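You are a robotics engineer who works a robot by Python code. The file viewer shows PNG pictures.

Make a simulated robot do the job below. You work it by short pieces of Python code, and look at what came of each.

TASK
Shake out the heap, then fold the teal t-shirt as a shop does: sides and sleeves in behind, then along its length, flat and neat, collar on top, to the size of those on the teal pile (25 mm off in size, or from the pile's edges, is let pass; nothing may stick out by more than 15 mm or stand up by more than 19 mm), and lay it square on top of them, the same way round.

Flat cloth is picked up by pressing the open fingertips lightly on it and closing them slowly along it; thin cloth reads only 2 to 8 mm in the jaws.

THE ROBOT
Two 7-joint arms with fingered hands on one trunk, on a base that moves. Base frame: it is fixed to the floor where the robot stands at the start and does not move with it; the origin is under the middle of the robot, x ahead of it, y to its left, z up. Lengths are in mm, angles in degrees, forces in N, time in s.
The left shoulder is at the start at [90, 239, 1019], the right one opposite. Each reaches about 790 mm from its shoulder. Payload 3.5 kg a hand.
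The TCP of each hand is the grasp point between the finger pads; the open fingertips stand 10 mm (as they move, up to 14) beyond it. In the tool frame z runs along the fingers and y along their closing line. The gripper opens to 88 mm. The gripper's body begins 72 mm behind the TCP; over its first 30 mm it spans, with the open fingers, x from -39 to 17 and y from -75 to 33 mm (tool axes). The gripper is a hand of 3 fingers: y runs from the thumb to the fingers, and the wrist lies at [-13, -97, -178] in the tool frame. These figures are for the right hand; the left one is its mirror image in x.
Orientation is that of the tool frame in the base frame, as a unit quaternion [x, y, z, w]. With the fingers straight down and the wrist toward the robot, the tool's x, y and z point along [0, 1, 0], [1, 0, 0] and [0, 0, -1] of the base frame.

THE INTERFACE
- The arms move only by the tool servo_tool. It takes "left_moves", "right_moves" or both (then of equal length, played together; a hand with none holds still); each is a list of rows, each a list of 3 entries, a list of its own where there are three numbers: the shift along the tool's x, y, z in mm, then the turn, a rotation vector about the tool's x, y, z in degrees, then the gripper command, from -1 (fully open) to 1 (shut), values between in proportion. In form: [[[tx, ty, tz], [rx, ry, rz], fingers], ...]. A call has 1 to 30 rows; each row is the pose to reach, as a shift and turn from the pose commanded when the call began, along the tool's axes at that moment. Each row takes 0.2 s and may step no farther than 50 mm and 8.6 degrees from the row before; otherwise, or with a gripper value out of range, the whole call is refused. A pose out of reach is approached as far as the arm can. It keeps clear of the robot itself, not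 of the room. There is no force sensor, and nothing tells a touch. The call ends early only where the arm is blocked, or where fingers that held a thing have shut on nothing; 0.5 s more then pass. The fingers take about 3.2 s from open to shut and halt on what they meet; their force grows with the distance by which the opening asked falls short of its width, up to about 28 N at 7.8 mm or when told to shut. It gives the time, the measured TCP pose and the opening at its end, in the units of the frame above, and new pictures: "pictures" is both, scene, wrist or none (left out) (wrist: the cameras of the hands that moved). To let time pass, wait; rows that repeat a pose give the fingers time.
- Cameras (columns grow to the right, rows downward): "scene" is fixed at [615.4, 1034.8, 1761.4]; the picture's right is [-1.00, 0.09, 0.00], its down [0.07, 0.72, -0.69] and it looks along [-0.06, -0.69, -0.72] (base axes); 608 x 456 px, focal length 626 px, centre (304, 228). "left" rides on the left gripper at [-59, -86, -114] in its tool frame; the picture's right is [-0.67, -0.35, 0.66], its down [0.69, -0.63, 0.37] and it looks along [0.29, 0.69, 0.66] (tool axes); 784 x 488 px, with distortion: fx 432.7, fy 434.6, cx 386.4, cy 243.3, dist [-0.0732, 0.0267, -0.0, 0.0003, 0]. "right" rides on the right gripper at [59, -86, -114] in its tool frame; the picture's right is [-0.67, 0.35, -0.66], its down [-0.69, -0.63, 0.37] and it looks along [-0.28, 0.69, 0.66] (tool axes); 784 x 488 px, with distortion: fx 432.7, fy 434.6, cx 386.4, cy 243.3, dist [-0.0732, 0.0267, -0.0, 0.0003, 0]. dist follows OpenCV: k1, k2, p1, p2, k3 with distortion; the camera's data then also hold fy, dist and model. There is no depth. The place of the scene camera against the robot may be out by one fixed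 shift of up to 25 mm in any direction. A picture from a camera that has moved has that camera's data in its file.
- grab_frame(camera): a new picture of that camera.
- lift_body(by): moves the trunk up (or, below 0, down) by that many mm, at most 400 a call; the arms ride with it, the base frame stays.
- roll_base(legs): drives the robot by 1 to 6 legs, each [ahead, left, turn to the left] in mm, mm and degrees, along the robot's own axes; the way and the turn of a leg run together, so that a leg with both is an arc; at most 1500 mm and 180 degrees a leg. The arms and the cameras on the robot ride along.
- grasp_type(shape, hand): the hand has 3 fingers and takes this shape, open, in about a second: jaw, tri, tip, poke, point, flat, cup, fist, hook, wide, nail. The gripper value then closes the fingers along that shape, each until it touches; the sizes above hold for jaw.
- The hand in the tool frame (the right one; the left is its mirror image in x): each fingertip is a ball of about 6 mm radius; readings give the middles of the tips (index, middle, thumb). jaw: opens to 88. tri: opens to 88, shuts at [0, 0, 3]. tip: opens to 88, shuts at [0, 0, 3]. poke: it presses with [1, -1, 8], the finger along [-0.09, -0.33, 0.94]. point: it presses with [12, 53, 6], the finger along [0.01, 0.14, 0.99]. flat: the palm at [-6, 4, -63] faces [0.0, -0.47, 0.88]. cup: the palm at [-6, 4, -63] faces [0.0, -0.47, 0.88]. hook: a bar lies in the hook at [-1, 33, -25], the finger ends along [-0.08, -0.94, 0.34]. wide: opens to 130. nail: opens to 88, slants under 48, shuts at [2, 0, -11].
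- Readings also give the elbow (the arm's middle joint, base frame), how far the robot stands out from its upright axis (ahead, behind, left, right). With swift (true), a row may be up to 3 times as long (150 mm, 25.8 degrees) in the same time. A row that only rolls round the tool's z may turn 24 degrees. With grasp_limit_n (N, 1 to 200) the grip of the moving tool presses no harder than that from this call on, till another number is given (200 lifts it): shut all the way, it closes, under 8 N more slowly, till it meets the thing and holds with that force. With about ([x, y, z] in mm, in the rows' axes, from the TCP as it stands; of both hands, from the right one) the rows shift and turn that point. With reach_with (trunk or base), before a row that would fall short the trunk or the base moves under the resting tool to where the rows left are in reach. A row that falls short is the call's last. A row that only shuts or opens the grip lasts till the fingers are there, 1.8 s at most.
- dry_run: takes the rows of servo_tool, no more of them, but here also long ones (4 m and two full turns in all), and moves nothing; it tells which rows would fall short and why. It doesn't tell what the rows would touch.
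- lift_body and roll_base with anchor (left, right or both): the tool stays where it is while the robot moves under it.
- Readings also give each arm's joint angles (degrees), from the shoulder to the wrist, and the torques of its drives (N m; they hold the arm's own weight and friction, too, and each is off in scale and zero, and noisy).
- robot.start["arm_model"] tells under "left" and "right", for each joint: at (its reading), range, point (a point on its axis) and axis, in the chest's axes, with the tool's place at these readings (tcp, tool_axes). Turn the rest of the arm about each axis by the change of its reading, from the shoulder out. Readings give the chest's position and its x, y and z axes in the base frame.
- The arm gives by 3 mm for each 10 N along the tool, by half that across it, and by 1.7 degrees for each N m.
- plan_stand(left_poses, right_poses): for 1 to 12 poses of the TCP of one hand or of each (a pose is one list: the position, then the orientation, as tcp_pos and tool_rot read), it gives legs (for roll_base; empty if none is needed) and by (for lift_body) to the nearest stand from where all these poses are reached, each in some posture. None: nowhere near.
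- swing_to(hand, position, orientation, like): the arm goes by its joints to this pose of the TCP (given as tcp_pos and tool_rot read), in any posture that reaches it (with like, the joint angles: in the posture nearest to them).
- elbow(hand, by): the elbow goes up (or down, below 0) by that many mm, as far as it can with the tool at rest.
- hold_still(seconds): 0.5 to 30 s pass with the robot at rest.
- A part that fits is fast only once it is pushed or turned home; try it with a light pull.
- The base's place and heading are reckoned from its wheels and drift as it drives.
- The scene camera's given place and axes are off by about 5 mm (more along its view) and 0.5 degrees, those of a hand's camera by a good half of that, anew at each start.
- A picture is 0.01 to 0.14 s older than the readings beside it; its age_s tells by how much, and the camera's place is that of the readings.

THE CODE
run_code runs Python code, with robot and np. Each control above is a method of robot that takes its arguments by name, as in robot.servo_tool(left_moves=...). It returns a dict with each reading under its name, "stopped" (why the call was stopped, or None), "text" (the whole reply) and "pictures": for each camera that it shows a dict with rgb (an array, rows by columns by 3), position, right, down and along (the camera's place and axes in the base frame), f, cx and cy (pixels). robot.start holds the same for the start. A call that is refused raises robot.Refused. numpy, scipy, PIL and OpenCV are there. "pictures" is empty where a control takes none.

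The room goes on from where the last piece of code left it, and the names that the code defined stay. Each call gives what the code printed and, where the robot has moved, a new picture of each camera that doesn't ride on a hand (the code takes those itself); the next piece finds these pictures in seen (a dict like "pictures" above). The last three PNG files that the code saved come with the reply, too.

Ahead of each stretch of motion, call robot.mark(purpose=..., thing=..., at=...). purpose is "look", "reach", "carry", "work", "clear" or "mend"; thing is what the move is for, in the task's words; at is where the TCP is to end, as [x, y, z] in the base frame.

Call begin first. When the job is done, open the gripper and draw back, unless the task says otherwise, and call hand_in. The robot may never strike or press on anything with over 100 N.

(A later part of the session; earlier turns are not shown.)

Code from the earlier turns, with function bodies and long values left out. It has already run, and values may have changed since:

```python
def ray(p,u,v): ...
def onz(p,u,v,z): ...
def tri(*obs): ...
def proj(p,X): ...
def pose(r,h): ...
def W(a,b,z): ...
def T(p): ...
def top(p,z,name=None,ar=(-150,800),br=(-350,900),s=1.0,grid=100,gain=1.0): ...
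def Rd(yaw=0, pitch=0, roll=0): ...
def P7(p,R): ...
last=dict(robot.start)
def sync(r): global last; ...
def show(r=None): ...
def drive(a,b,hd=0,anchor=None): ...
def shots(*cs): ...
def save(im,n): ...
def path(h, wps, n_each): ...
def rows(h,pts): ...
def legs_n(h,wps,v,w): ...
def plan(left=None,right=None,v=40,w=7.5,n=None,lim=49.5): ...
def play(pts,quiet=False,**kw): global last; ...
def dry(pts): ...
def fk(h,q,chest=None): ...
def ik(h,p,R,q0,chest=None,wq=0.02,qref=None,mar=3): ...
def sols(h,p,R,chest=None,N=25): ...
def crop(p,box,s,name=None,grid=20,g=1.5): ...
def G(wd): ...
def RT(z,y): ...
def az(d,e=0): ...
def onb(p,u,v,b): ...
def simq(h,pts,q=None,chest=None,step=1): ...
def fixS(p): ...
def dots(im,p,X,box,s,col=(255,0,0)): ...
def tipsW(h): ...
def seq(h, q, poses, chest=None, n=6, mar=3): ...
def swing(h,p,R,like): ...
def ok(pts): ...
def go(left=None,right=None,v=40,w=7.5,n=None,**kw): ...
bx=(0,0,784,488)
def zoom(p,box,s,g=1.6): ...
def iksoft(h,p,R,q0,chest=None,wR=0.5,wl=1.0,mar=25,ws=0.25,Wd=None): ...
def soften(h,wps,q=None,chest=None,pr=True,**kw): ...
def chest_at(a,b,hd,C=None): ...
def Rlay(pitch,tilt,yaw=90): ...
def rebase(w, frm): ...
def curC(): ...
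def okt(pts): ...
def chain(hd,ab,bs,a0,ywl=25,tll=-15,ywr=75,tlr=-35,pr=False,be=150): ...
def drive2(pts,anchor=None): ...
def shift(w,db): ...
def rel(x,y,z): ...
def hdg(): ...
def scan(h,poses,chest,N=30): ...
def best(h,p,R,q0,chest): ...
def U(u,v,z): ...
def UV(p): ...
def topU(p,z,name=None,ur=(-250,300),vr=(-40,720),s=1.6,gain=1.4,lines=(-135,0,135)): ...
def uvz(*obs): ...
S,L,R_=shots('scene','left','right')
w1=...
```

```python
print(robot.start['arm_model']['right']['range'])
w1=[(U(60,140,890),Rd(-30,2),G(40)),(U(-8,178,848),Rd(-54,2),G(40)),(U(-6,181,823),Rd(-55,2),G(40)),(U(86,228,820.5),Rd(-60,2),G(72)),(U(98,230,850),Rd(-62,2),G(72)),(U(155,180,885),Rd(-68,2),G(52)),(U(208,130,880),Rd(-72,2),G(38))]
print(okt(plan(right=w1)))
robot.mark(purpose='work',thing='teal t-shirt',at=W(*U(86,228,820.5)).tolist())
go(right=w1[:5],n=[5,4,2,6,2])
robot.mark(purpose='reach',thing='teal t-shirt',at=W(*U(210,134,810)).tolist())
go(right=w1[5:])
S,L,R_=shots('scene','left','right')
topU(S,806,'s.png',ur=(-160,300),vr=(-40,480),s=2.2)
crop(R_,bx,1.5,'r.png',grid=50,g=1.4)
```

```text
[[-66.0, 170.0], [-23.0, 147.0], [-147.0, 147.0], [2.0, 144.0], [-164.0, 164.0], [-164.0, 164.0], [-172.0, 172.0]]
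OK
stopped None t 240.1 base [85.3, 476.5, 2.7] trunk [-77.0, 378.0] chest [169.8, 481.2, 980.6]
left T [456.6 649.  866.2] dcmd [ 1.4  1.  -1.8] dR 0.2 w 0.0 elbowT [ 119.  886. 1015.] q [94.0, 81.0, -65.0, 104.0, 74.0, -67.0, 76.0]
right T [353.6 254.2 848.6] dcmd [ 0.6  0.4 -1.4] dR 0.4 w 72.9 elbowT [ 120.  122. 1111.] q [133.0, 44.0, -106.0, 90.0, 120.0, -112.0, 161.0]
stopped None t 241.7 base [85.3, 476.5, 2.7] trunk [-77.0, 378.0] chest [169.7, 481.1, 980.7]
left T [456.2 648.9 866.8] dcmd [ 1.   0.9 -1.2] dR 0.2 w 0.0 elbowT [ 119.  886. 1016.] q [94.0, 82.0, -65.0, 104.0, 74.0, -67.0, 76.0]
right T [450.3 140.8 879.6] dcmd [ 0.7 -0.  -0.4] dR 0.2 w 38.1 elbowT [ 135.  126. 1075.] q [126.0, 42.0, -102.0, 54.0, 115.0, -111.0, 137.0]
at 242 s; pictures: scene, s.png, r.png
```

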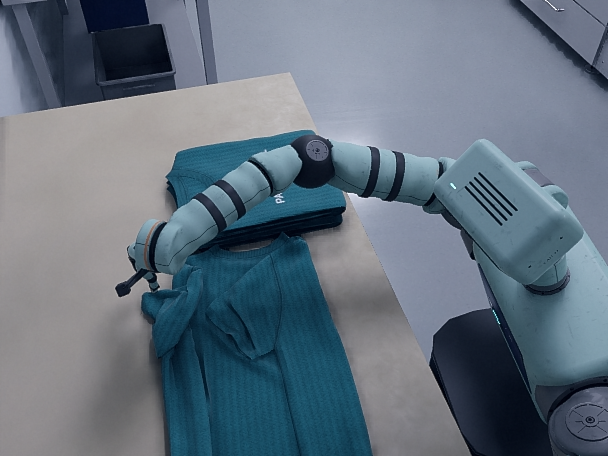

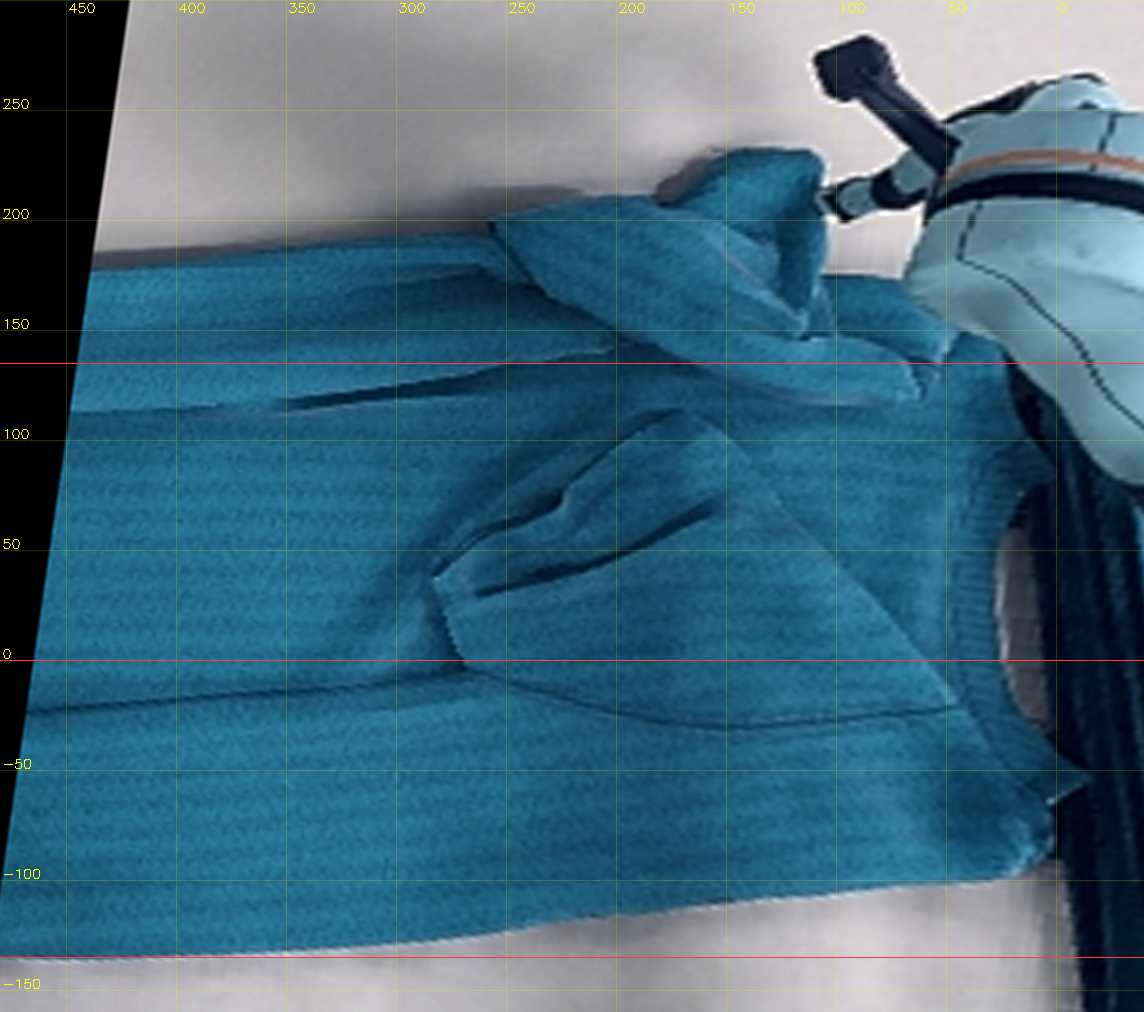

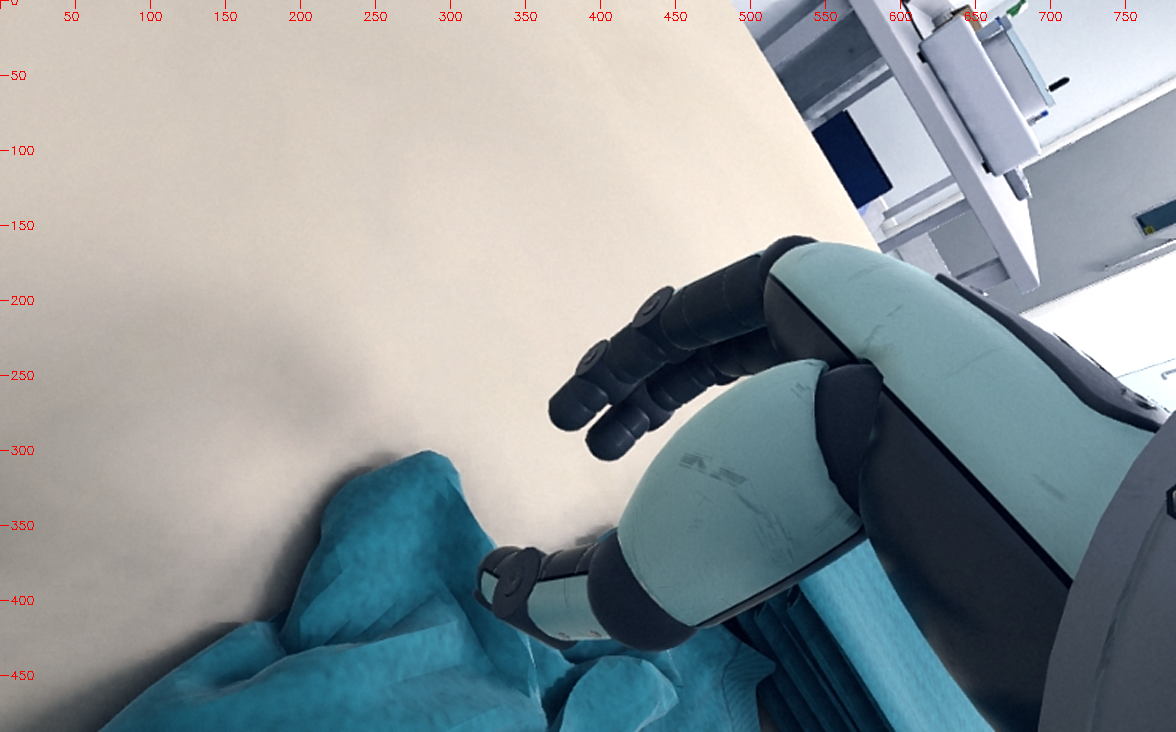

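```python
topU(R_,810,'r.png',ur=(120,280),vr=(60,260),s=5,gain=1.7)
Rp=Rd(-72,2)
for t in [(5,25,3),(-9,25,3),(0,-25,3)]:
    print(UV(T(W(*U(210,137,810))+Rp.apply(t))))
```

```text
[225. 116. 808.]
[212. 110. 808.]
[199. 159. 806.]
at 242 s; pictures: r.png
```

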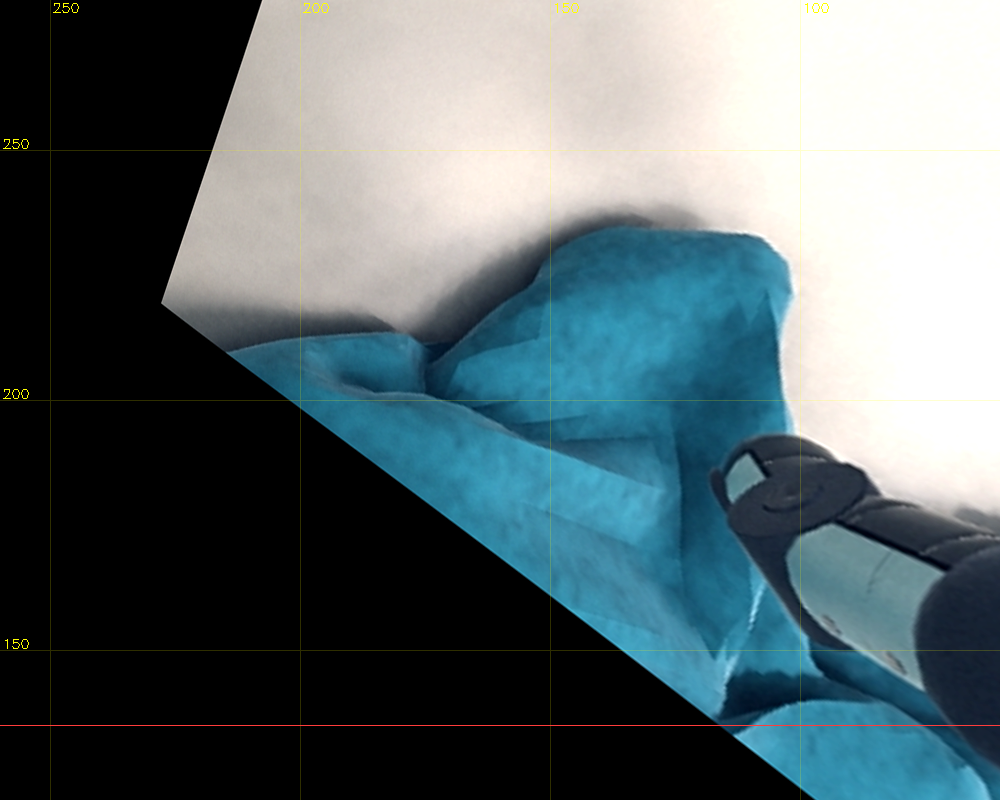

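```python
Rp=Rd(-77,2)
go(right=[(U(213,135,835),Rp,G(38)),(U(213,135,810.5),Rp,G(38))],n=[2,3],quiet=True)
go(right=[(None,None,1)],n=[1])
robot.mark(purpose='work',thing='teal t-shirt',at=W(*U(20,150,835)).tolist())
go(right=[(U(218,137,840),Rp,1),(U(215,140,885),Rd(-68,0),1)],n=[2,3])
S,L,R_=shots('scene','left','right')
topU(S,806,'s.png',ur=(-160,300),vr=(-40,480),s=2.2)
crop(R_,bx,1.5,'r.png',grid=50,g=1.4)
```

```text
stopped None t 245.6 base [85.4, 476.5, 2.7] trunk [-77.0, 378.0] chest [168.8, 481.6, 980.8]
left T [456.1 649.2 866.5] dcmd [ 0.9  1.2 -1.5] dR 0.2 w 0.0 elbowT [ 119.  886. 1015.] q [94.0, 81.0, -65.0, 104.0, 74.0, -67.0, 76.0]
right T [456.6 146.7 813.1] dcmd [1.1 1.6 2.6] dR 0.2 w 0.0 elbowT [ 150.  147. 1033.] q [119.0, 35.0, -103.0, 47.0, 113.0, -108.0, 141.0]
stopped None t 248.0 base [85.4, 476.5, 2.7] trunk [-77.0, 378.0] chest [170.2, 481.1, 980.6]
left T [456.7 648.8 866.6] dcmd [ 1.6  0.9 -1.4] dR 0.2 w 0.0 elbowT [ 119.  886. 1016.] q [94.0, 82.0, -65.0, 104.0, 74.0, -67.0, 76.0]
right T [459.  150.4 884.2] dcmd [ 1.1  0.6 -0.8] dR 0.2 w 0.0 elbowT [ 137.  129. 1070.] q [125.0, 41.0, -99.0, 51.0, 114.0, -110.0, 131.0]
at 248 s; pictures: scene, s.png, r.png
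```

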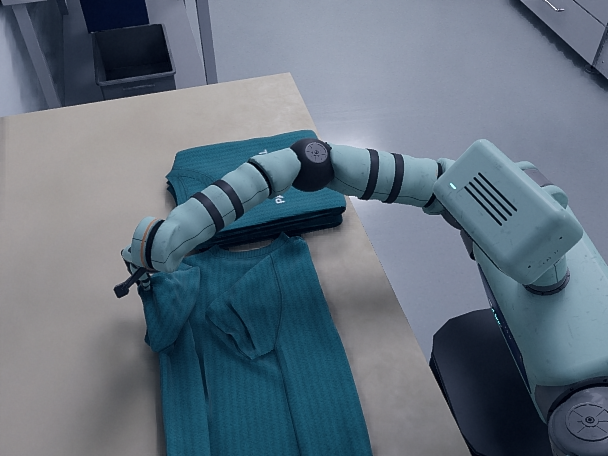

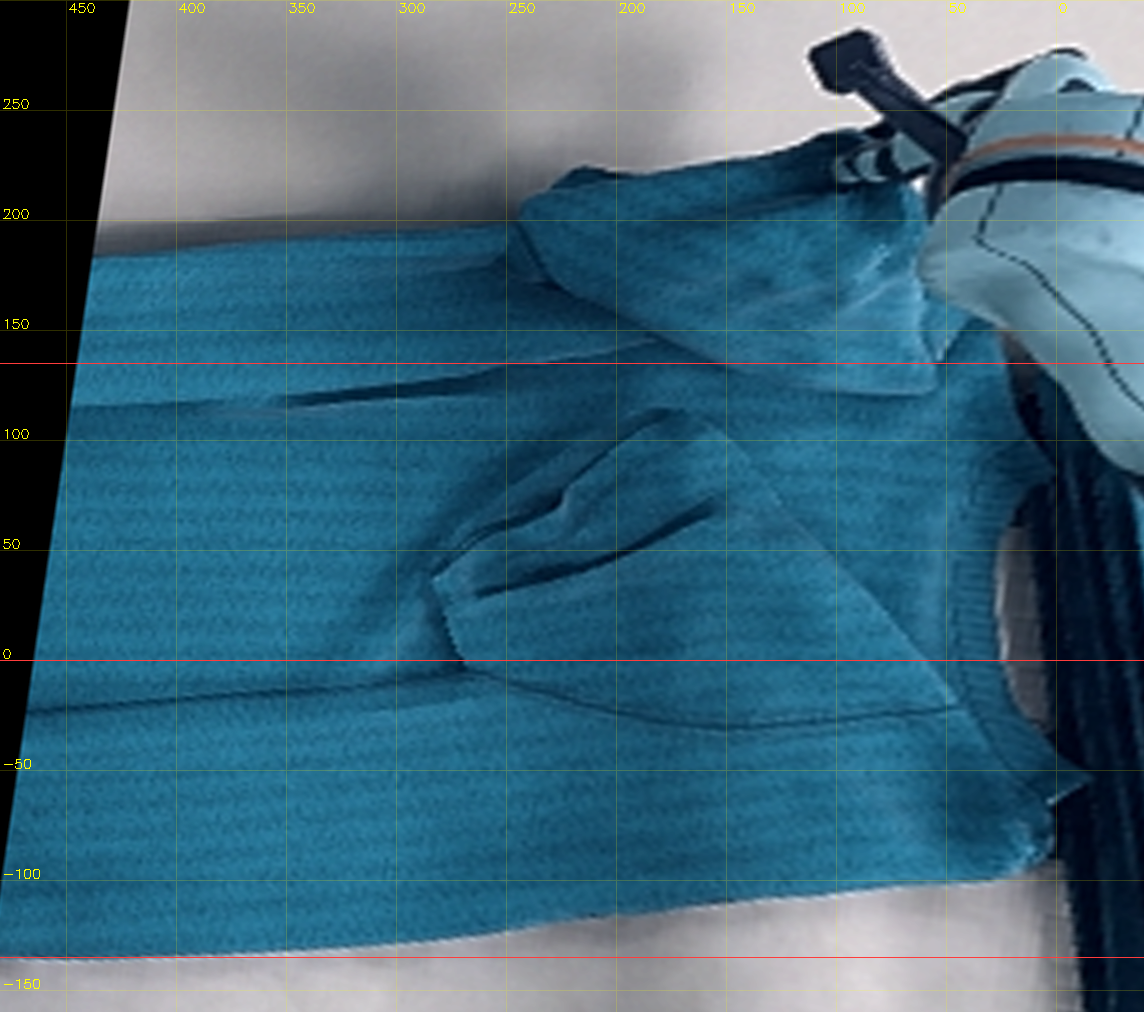

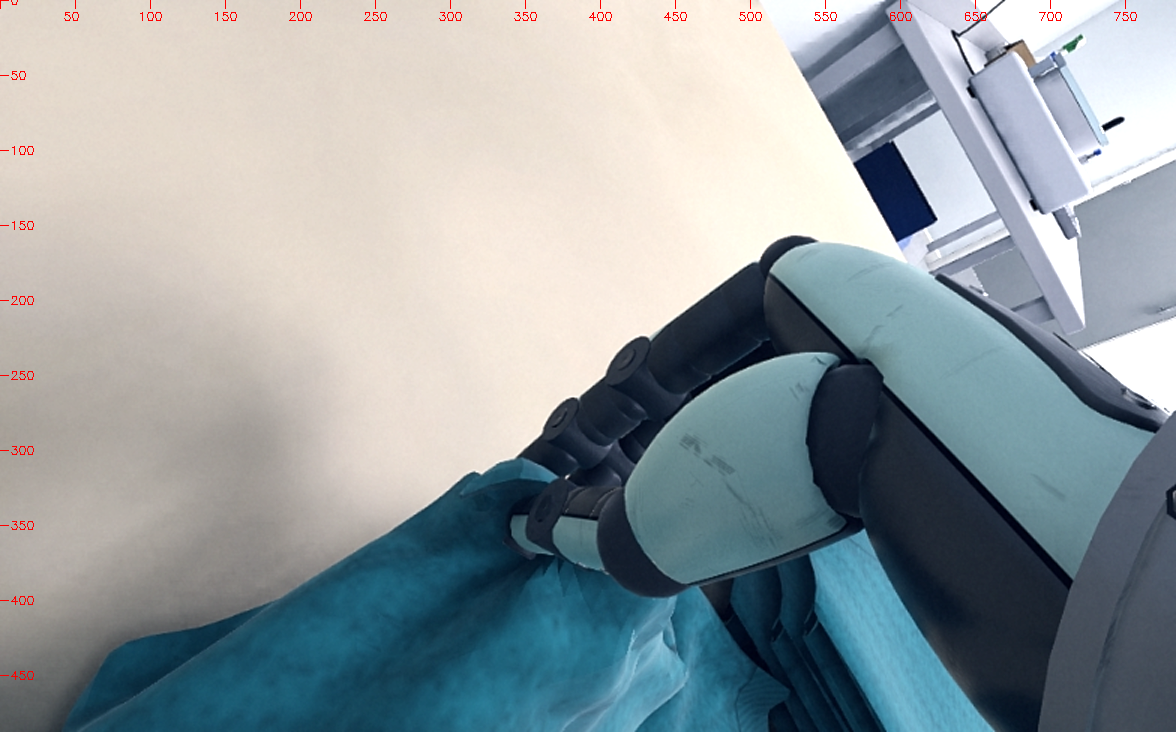

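```python
wl=[(U(138,634,884),Rd(-7,14),1),(U(118,634,892),Rd(-7,16),1)]
wr=[(U(195,140,925),Rd(-55,2),1),(U(140,140,948),Rd(-40,6),1)]
print(okt(plan(wl,wr)))
go(wl,wr,n=[3,3])
S,L,R_=shots('scene','left','right')
topU(S,806,'s.png',ur=(-160,300),vr=(-40,480),s=2.2)
crop(R_,bx,1.5,'r.png',grid=50,g=1.4)
crop(L,bx,1.5,'l.png',grid=50,g=1.4)
```

```text
OK
stopped None t 250.6 base [85.3, 476.5, 2.7] trunk [-77.0, 378.0] chest [169.7, 480.8, 980.8]
left T [425.  652.4 890. ] dcmd [ 1.6  0.5 -2. ] dR 0.4 w 0.0 elbowT [  96.  903. 1030.] q [94.0, 87.0, -63.0, 113.0, 75.0, -69.0, 81.0]
right T [383.9 159.8 947.1] dcmd [ 0.4  0.5 -0.9] dR 0.1 w 0.0 elbowT [  66.   33. 1121.] q [133.0, 64.0, -96.0, 93.0, 104.0, -103.0, 122.0]
at 251 s; pictures: scene, s.png, r.png, l.png
```

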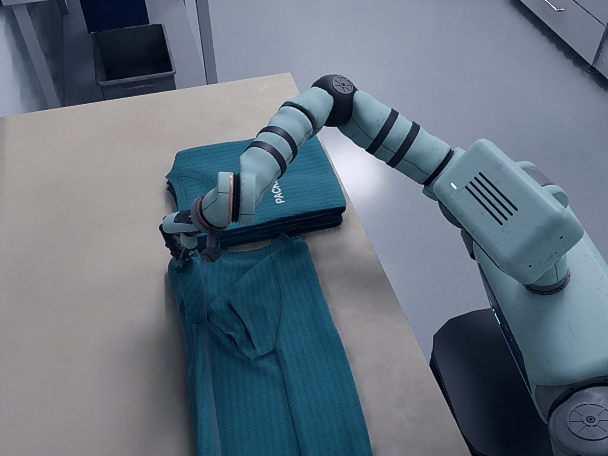

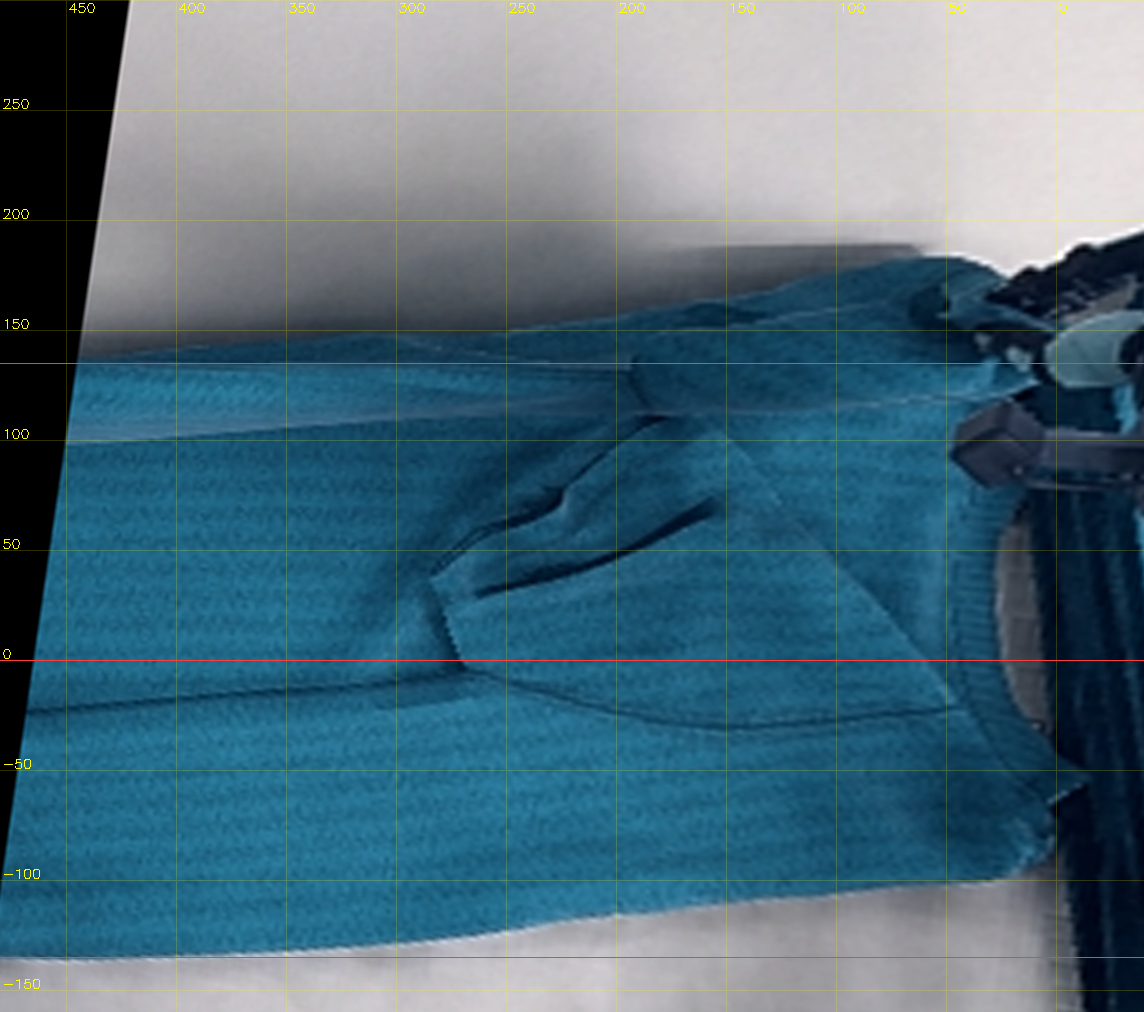

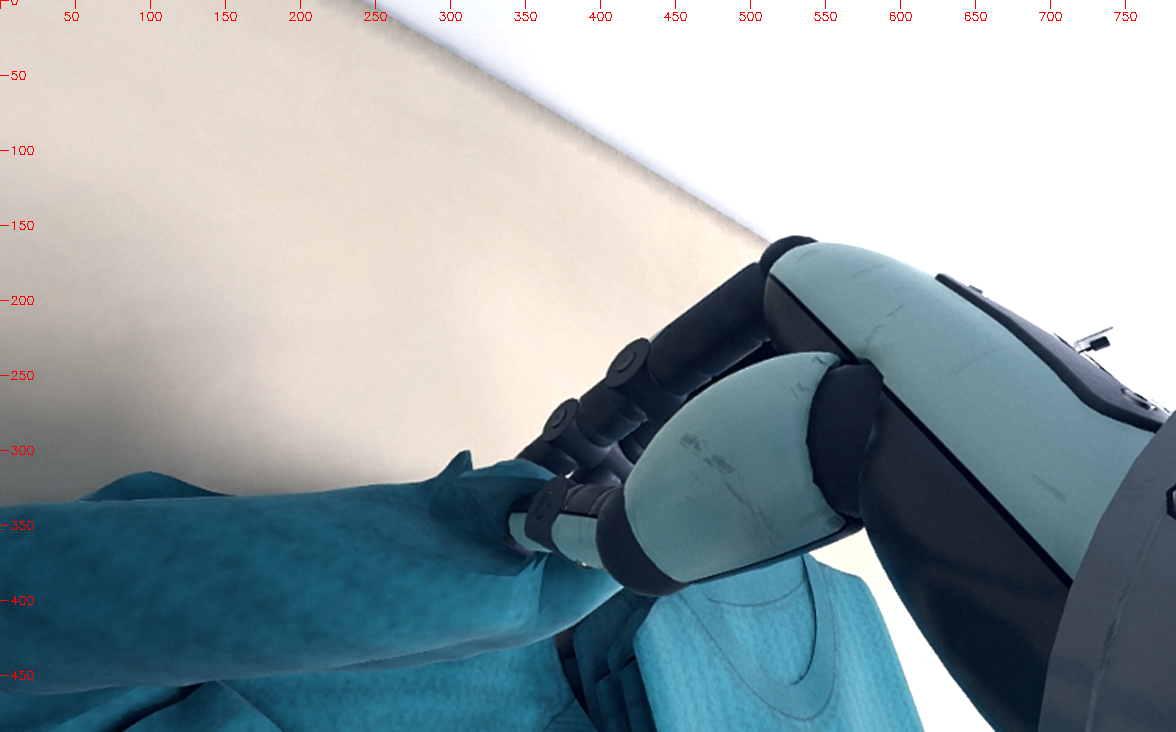

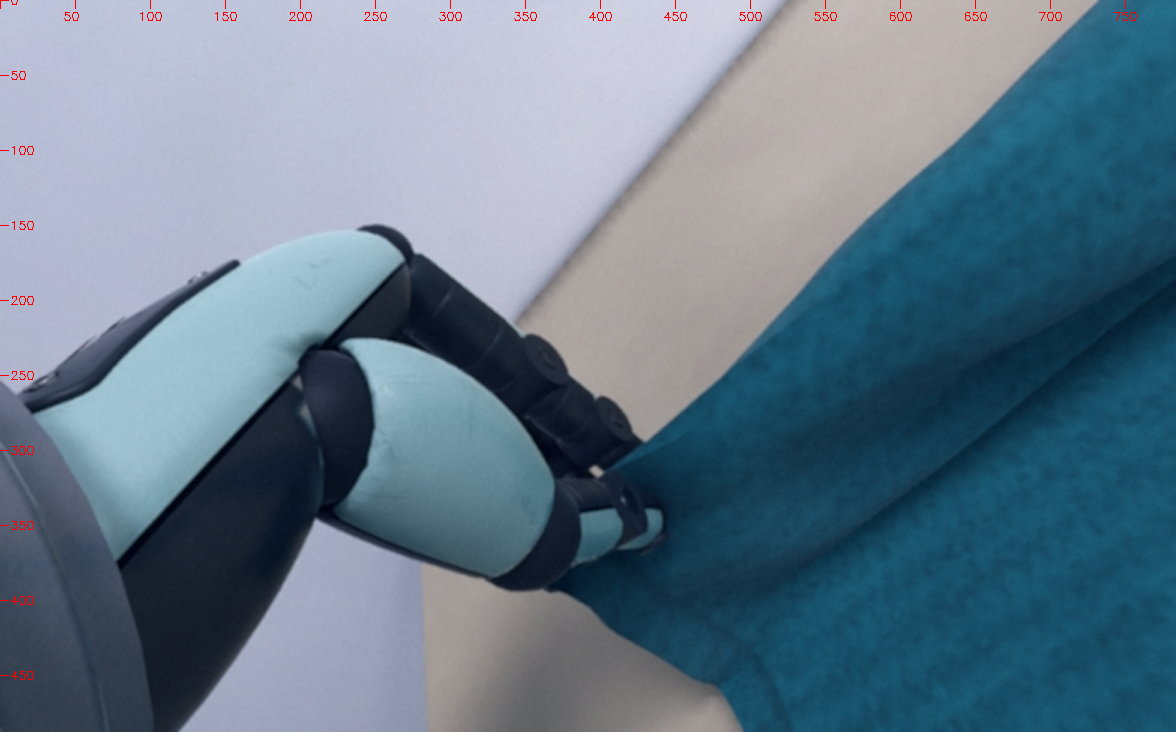

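```python
print(UV(T(S['position'])))
wl=[(U(88,634,884),Rd(-7,21),1),(U(62,634,862),Rd(-7,26),1)]
wr=[(U(92,143,934),Rd(-32,12),1),(U(50,146,898),Rd(-25,19),1)]
print(okt(plan(wl,wr)))
go(wl,wr,n=[3,3])
S,L,R_=shots('scene','left','right')
topU(S,808,'s.png',ur=(-160,300),vr=(-40,480),s=2.2)
crop(R_,bx,1.5,'r.png',grid=50,g=1.4)
crop(L,bx,1.5,'l.png',grid=50,g=1.4)
```

```text
[  31.  886. 1757.]
OK
stopped None t 252.7 base [85.4, 476.5, 2.7] trunk [-77.0, 378.0] chest [168.9, 480.6, 980.9]
left T [369.8 659.2 860.6] dcmd [ 2.   0.4 -1.4] dR 0.1 w 0.0 elbowT [  52.  932. 1029.] q [82.0, 96.0, -62.0, 132.0, 49.0, -65.0, 102.0]
right T [294.9 177.  897.6] dcmd [-0.   0.4 -0.4] dR 0.3 w 0.0 elbowT [  21.  -21. 1103.] q [128.0, 78.0, -97.0, 130.0, 82.0, -102.0, 136.0]
at 253 s; pictures: scene, s.png, r.png, l.png
```

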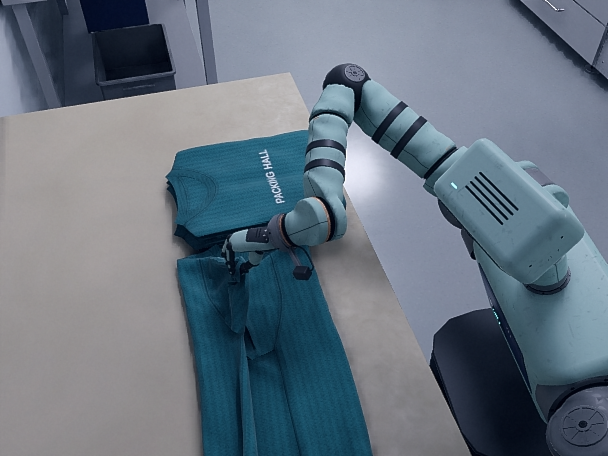

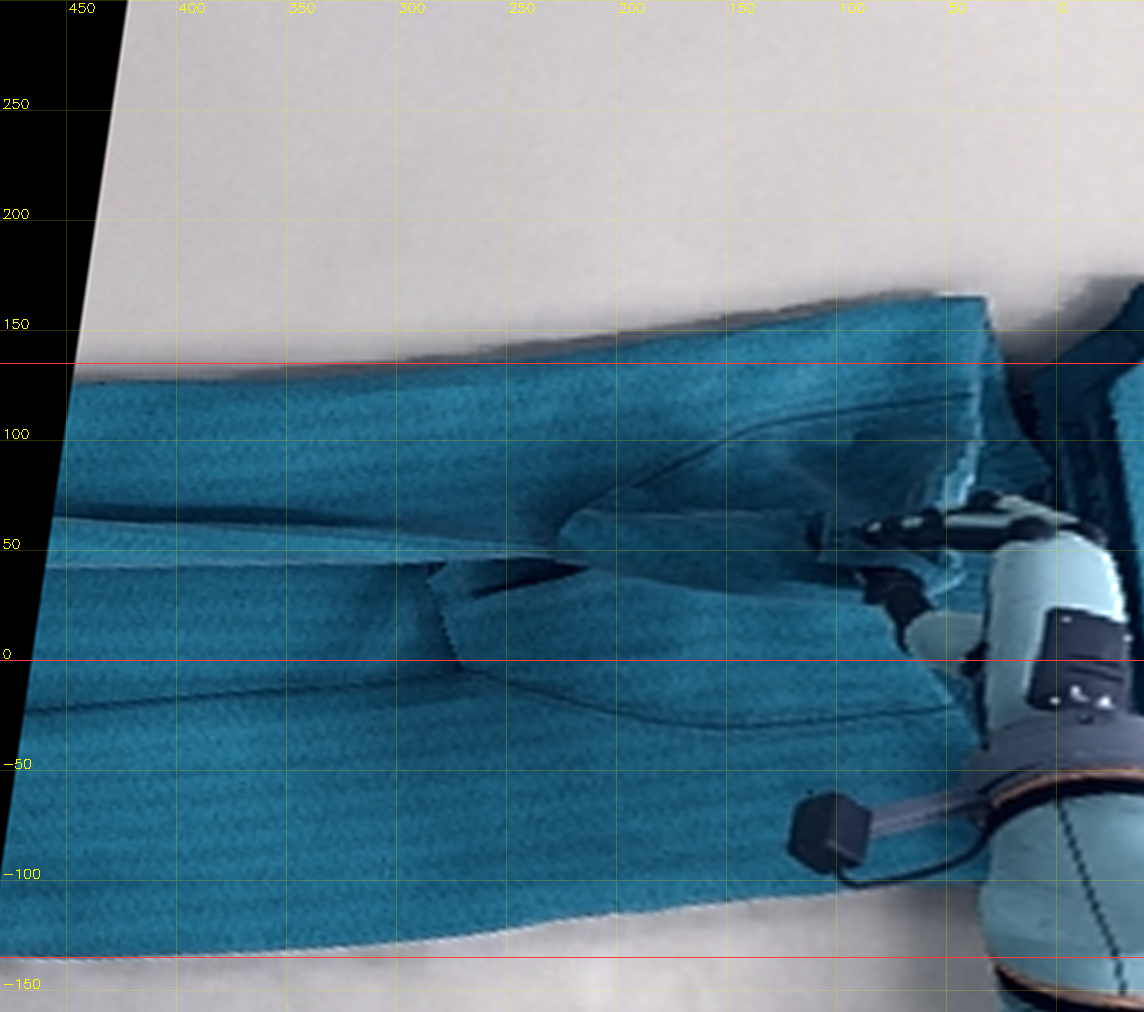

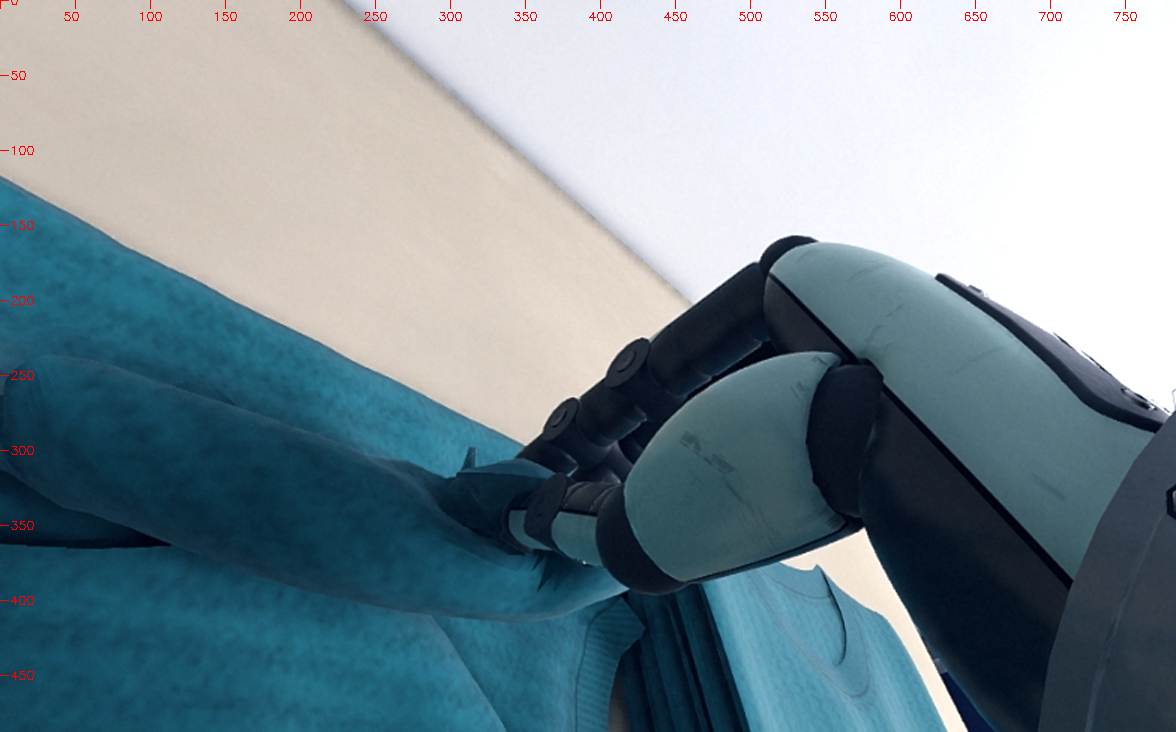

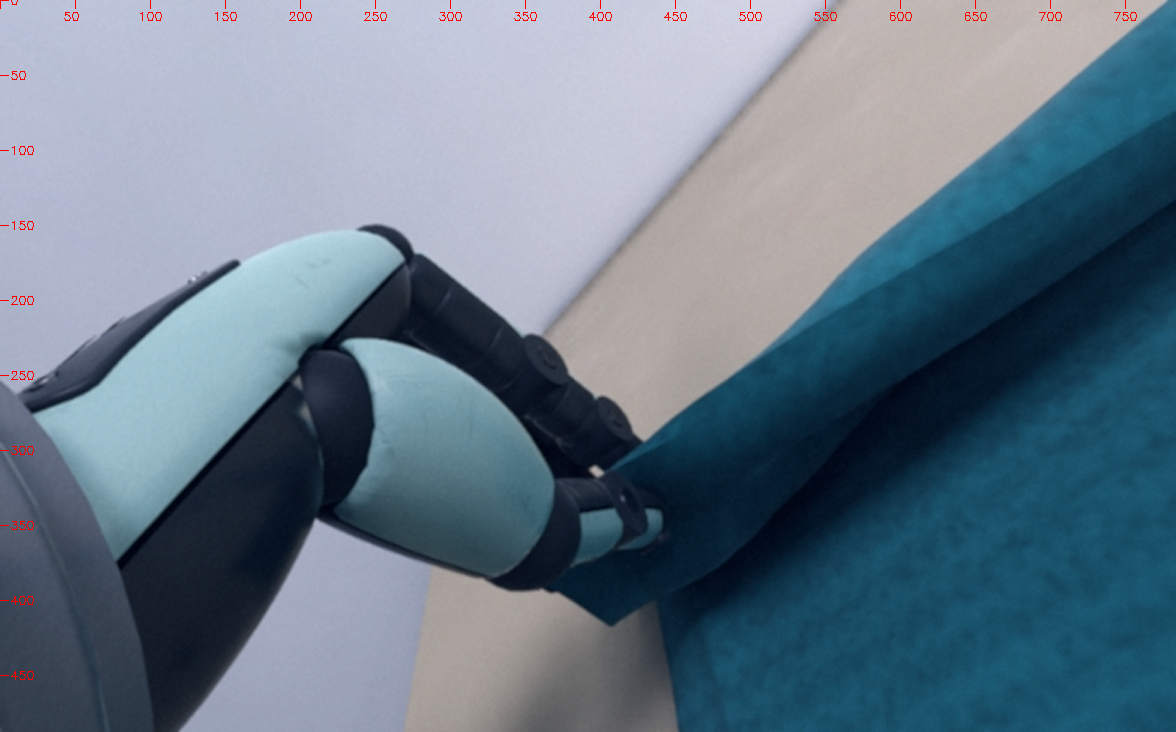

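```python
wl=[(U(46,633,845),Rd(-7,27),1),(U(35,632,826),Rd(-7,28),1)]
wr=[(U(24,150,868),Rd(-24,22),1),(U(6,153,836),Rd(-24,24),1)]
print(okt(plan(wl,wr)))
go(wl,wr,n=[2,3])
S,L,R_=shots('scene','left','right')
topU(S,808,'s.png',ur=(-160,300),vr=(-40,480),s=2.2)
crop(R_,bx,1.5,'r.png',grid=50,g=1.4)
crop(L,bx,1.5,'l.png',grid=50,g=1.4)
```

```text
OK
stopped None t 255.5 base [85.3, 476.5, 2.7] trunk [-77.0, 378.0] chest [168.9, 480.7, 980.6]
left T [342.2 660.6 824.3] dcmd [ 1.5  0.3 -1.7] dR 0.2 w 0.0 elbowT [  43.  939. 1019.] q [74.0, 98.0, -63.0, 138.0, 35.0, -67.0, 112.0]
right T [252.8 189.4 835. ] dcmd [ 0.7  0.5 -1. ] dR 0.3 w 0.0 elbowT [  43.  -13. 1079.] q [123.0, 73.0, -105.0, 142.0, 71.0, -114.0, 158.0]
at 256 s; pictures: scene, s.png, r.png, l.png
```

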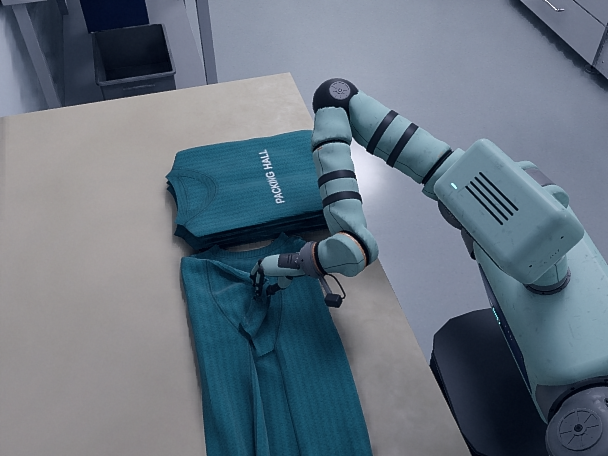

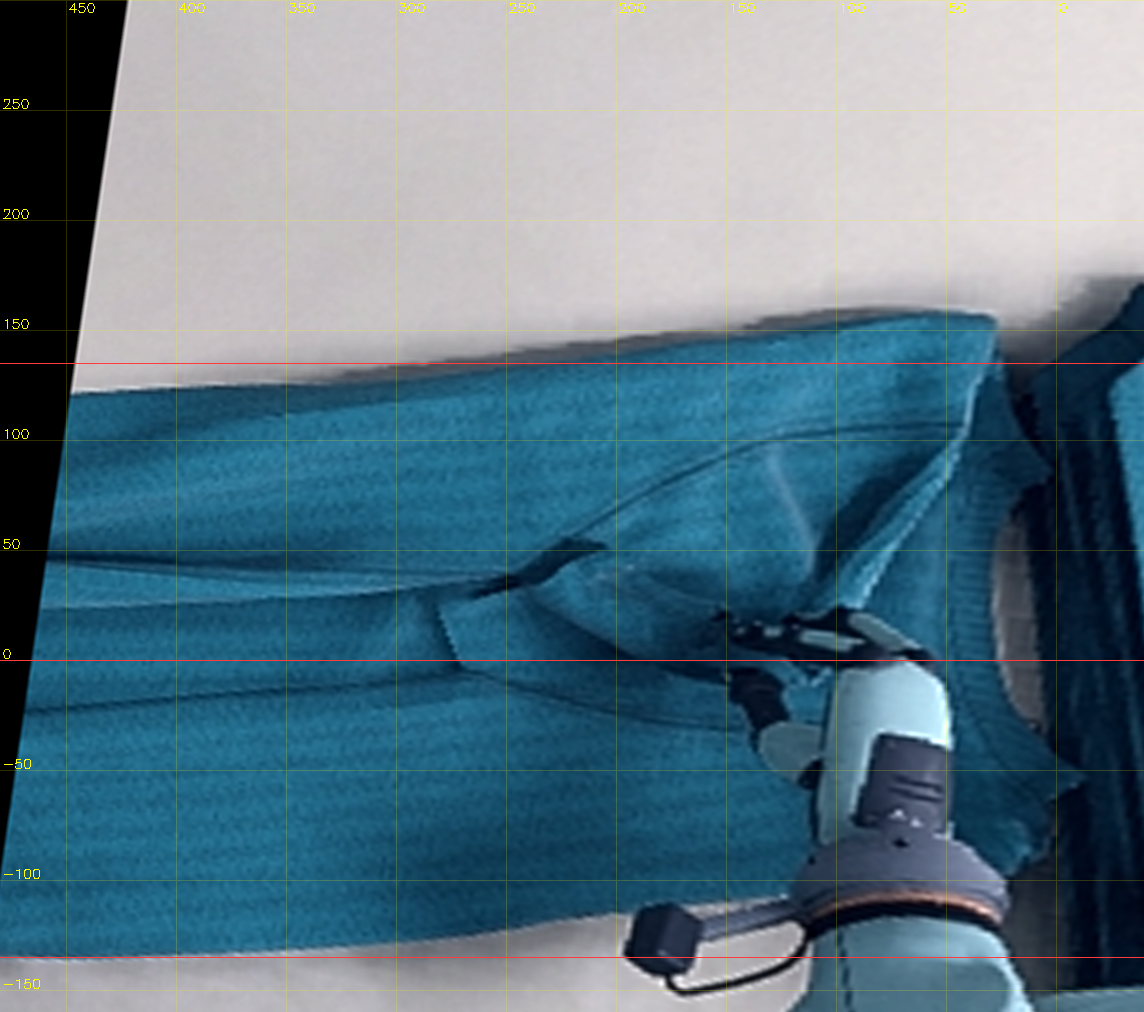

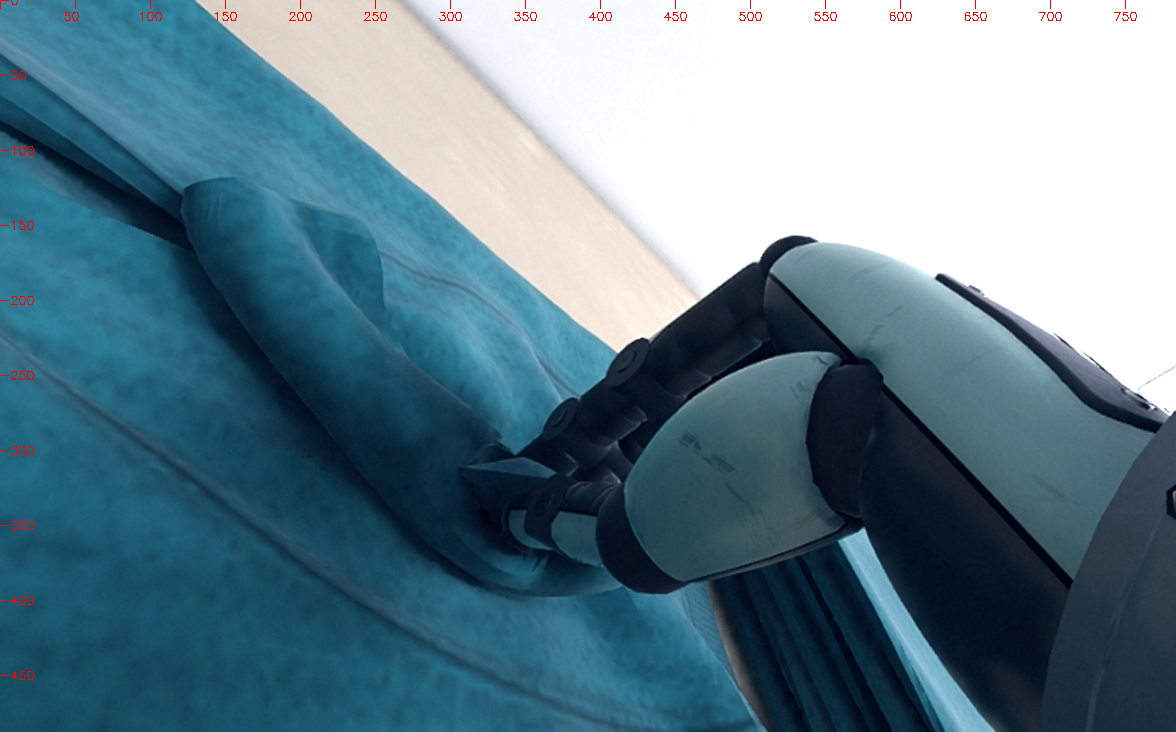

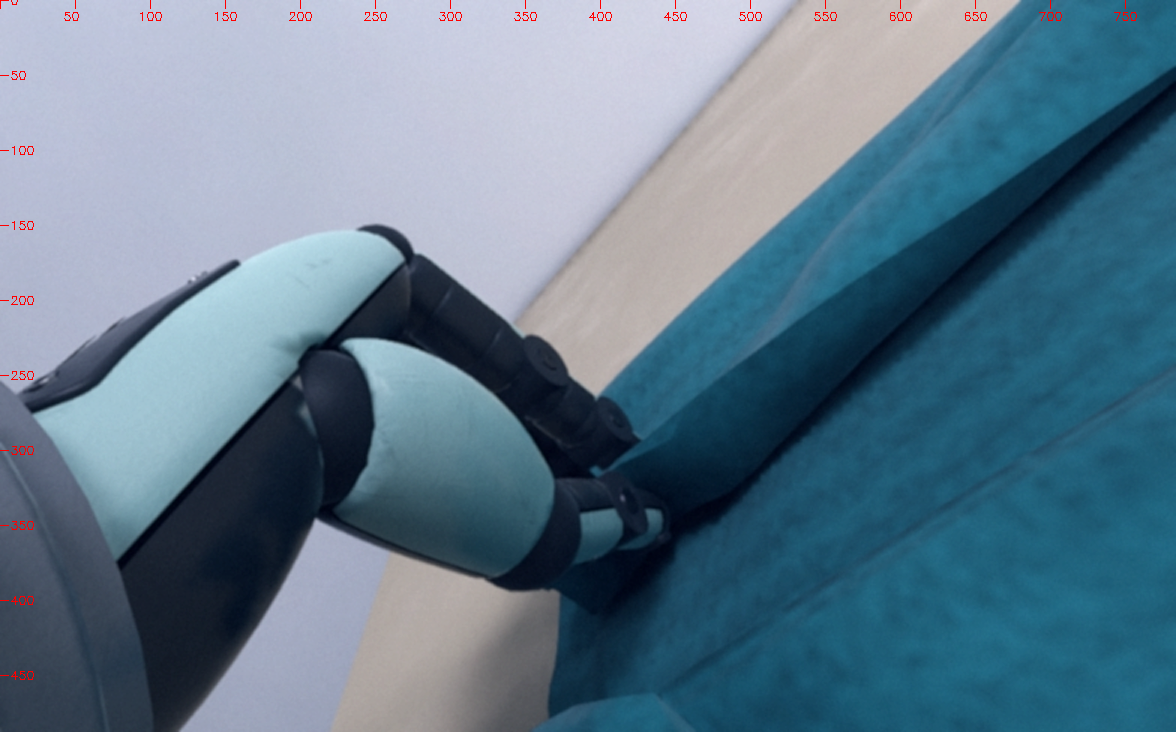

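```python
robot.mark(purpose='clear',thing='teal t-shirt',at=W(*U(20,150,890)).tolist())
go([(None,None,G(30))],[(None,None,G(34))],n=[1],quiet=True)
go(right=[(U(4,150,862),Rd(-24,20),G(40)),(U(35,140,900),Rd(-24,8),G(40))],n=[2,2])
S,L,R_=shots('scene','left','right')
topU(S,810,'s.png',ur=(-160,200),vr=(-40,480),s=2.2)
crop(R_,bx,1.5,'r.png',grid=50,g=1.4)
crop(L,bx,1.5,'l.png',grid=50,g=1.4)
```

```text
stopped None t 258.3 base [85.4, 476.5, 2.7] trunk [-77.0, 378.0] chest [169.2, 480.6, 980.5]
left T [342.5 660.5 823.9] dcmd [ 1.8  0.3 -2.1] dR 0.2 w 30.9 elbowT [  43.  939. 1019.] q [74.0, 98.0, -63.0, 138.0, 35.0, -67.0, 112.0]
right T [280.6 172.9 898.6] dcmd [ 1.2  0.7 -1.4] dR 0.3 w 39.6 elbowT [   6.  -29. 1107.] q [130.0, 81.0, -95.0, 127.0, 93.0, -96.0, 124.0]
at 258 s; pictures: scene, s.png, r.png, l.png
```

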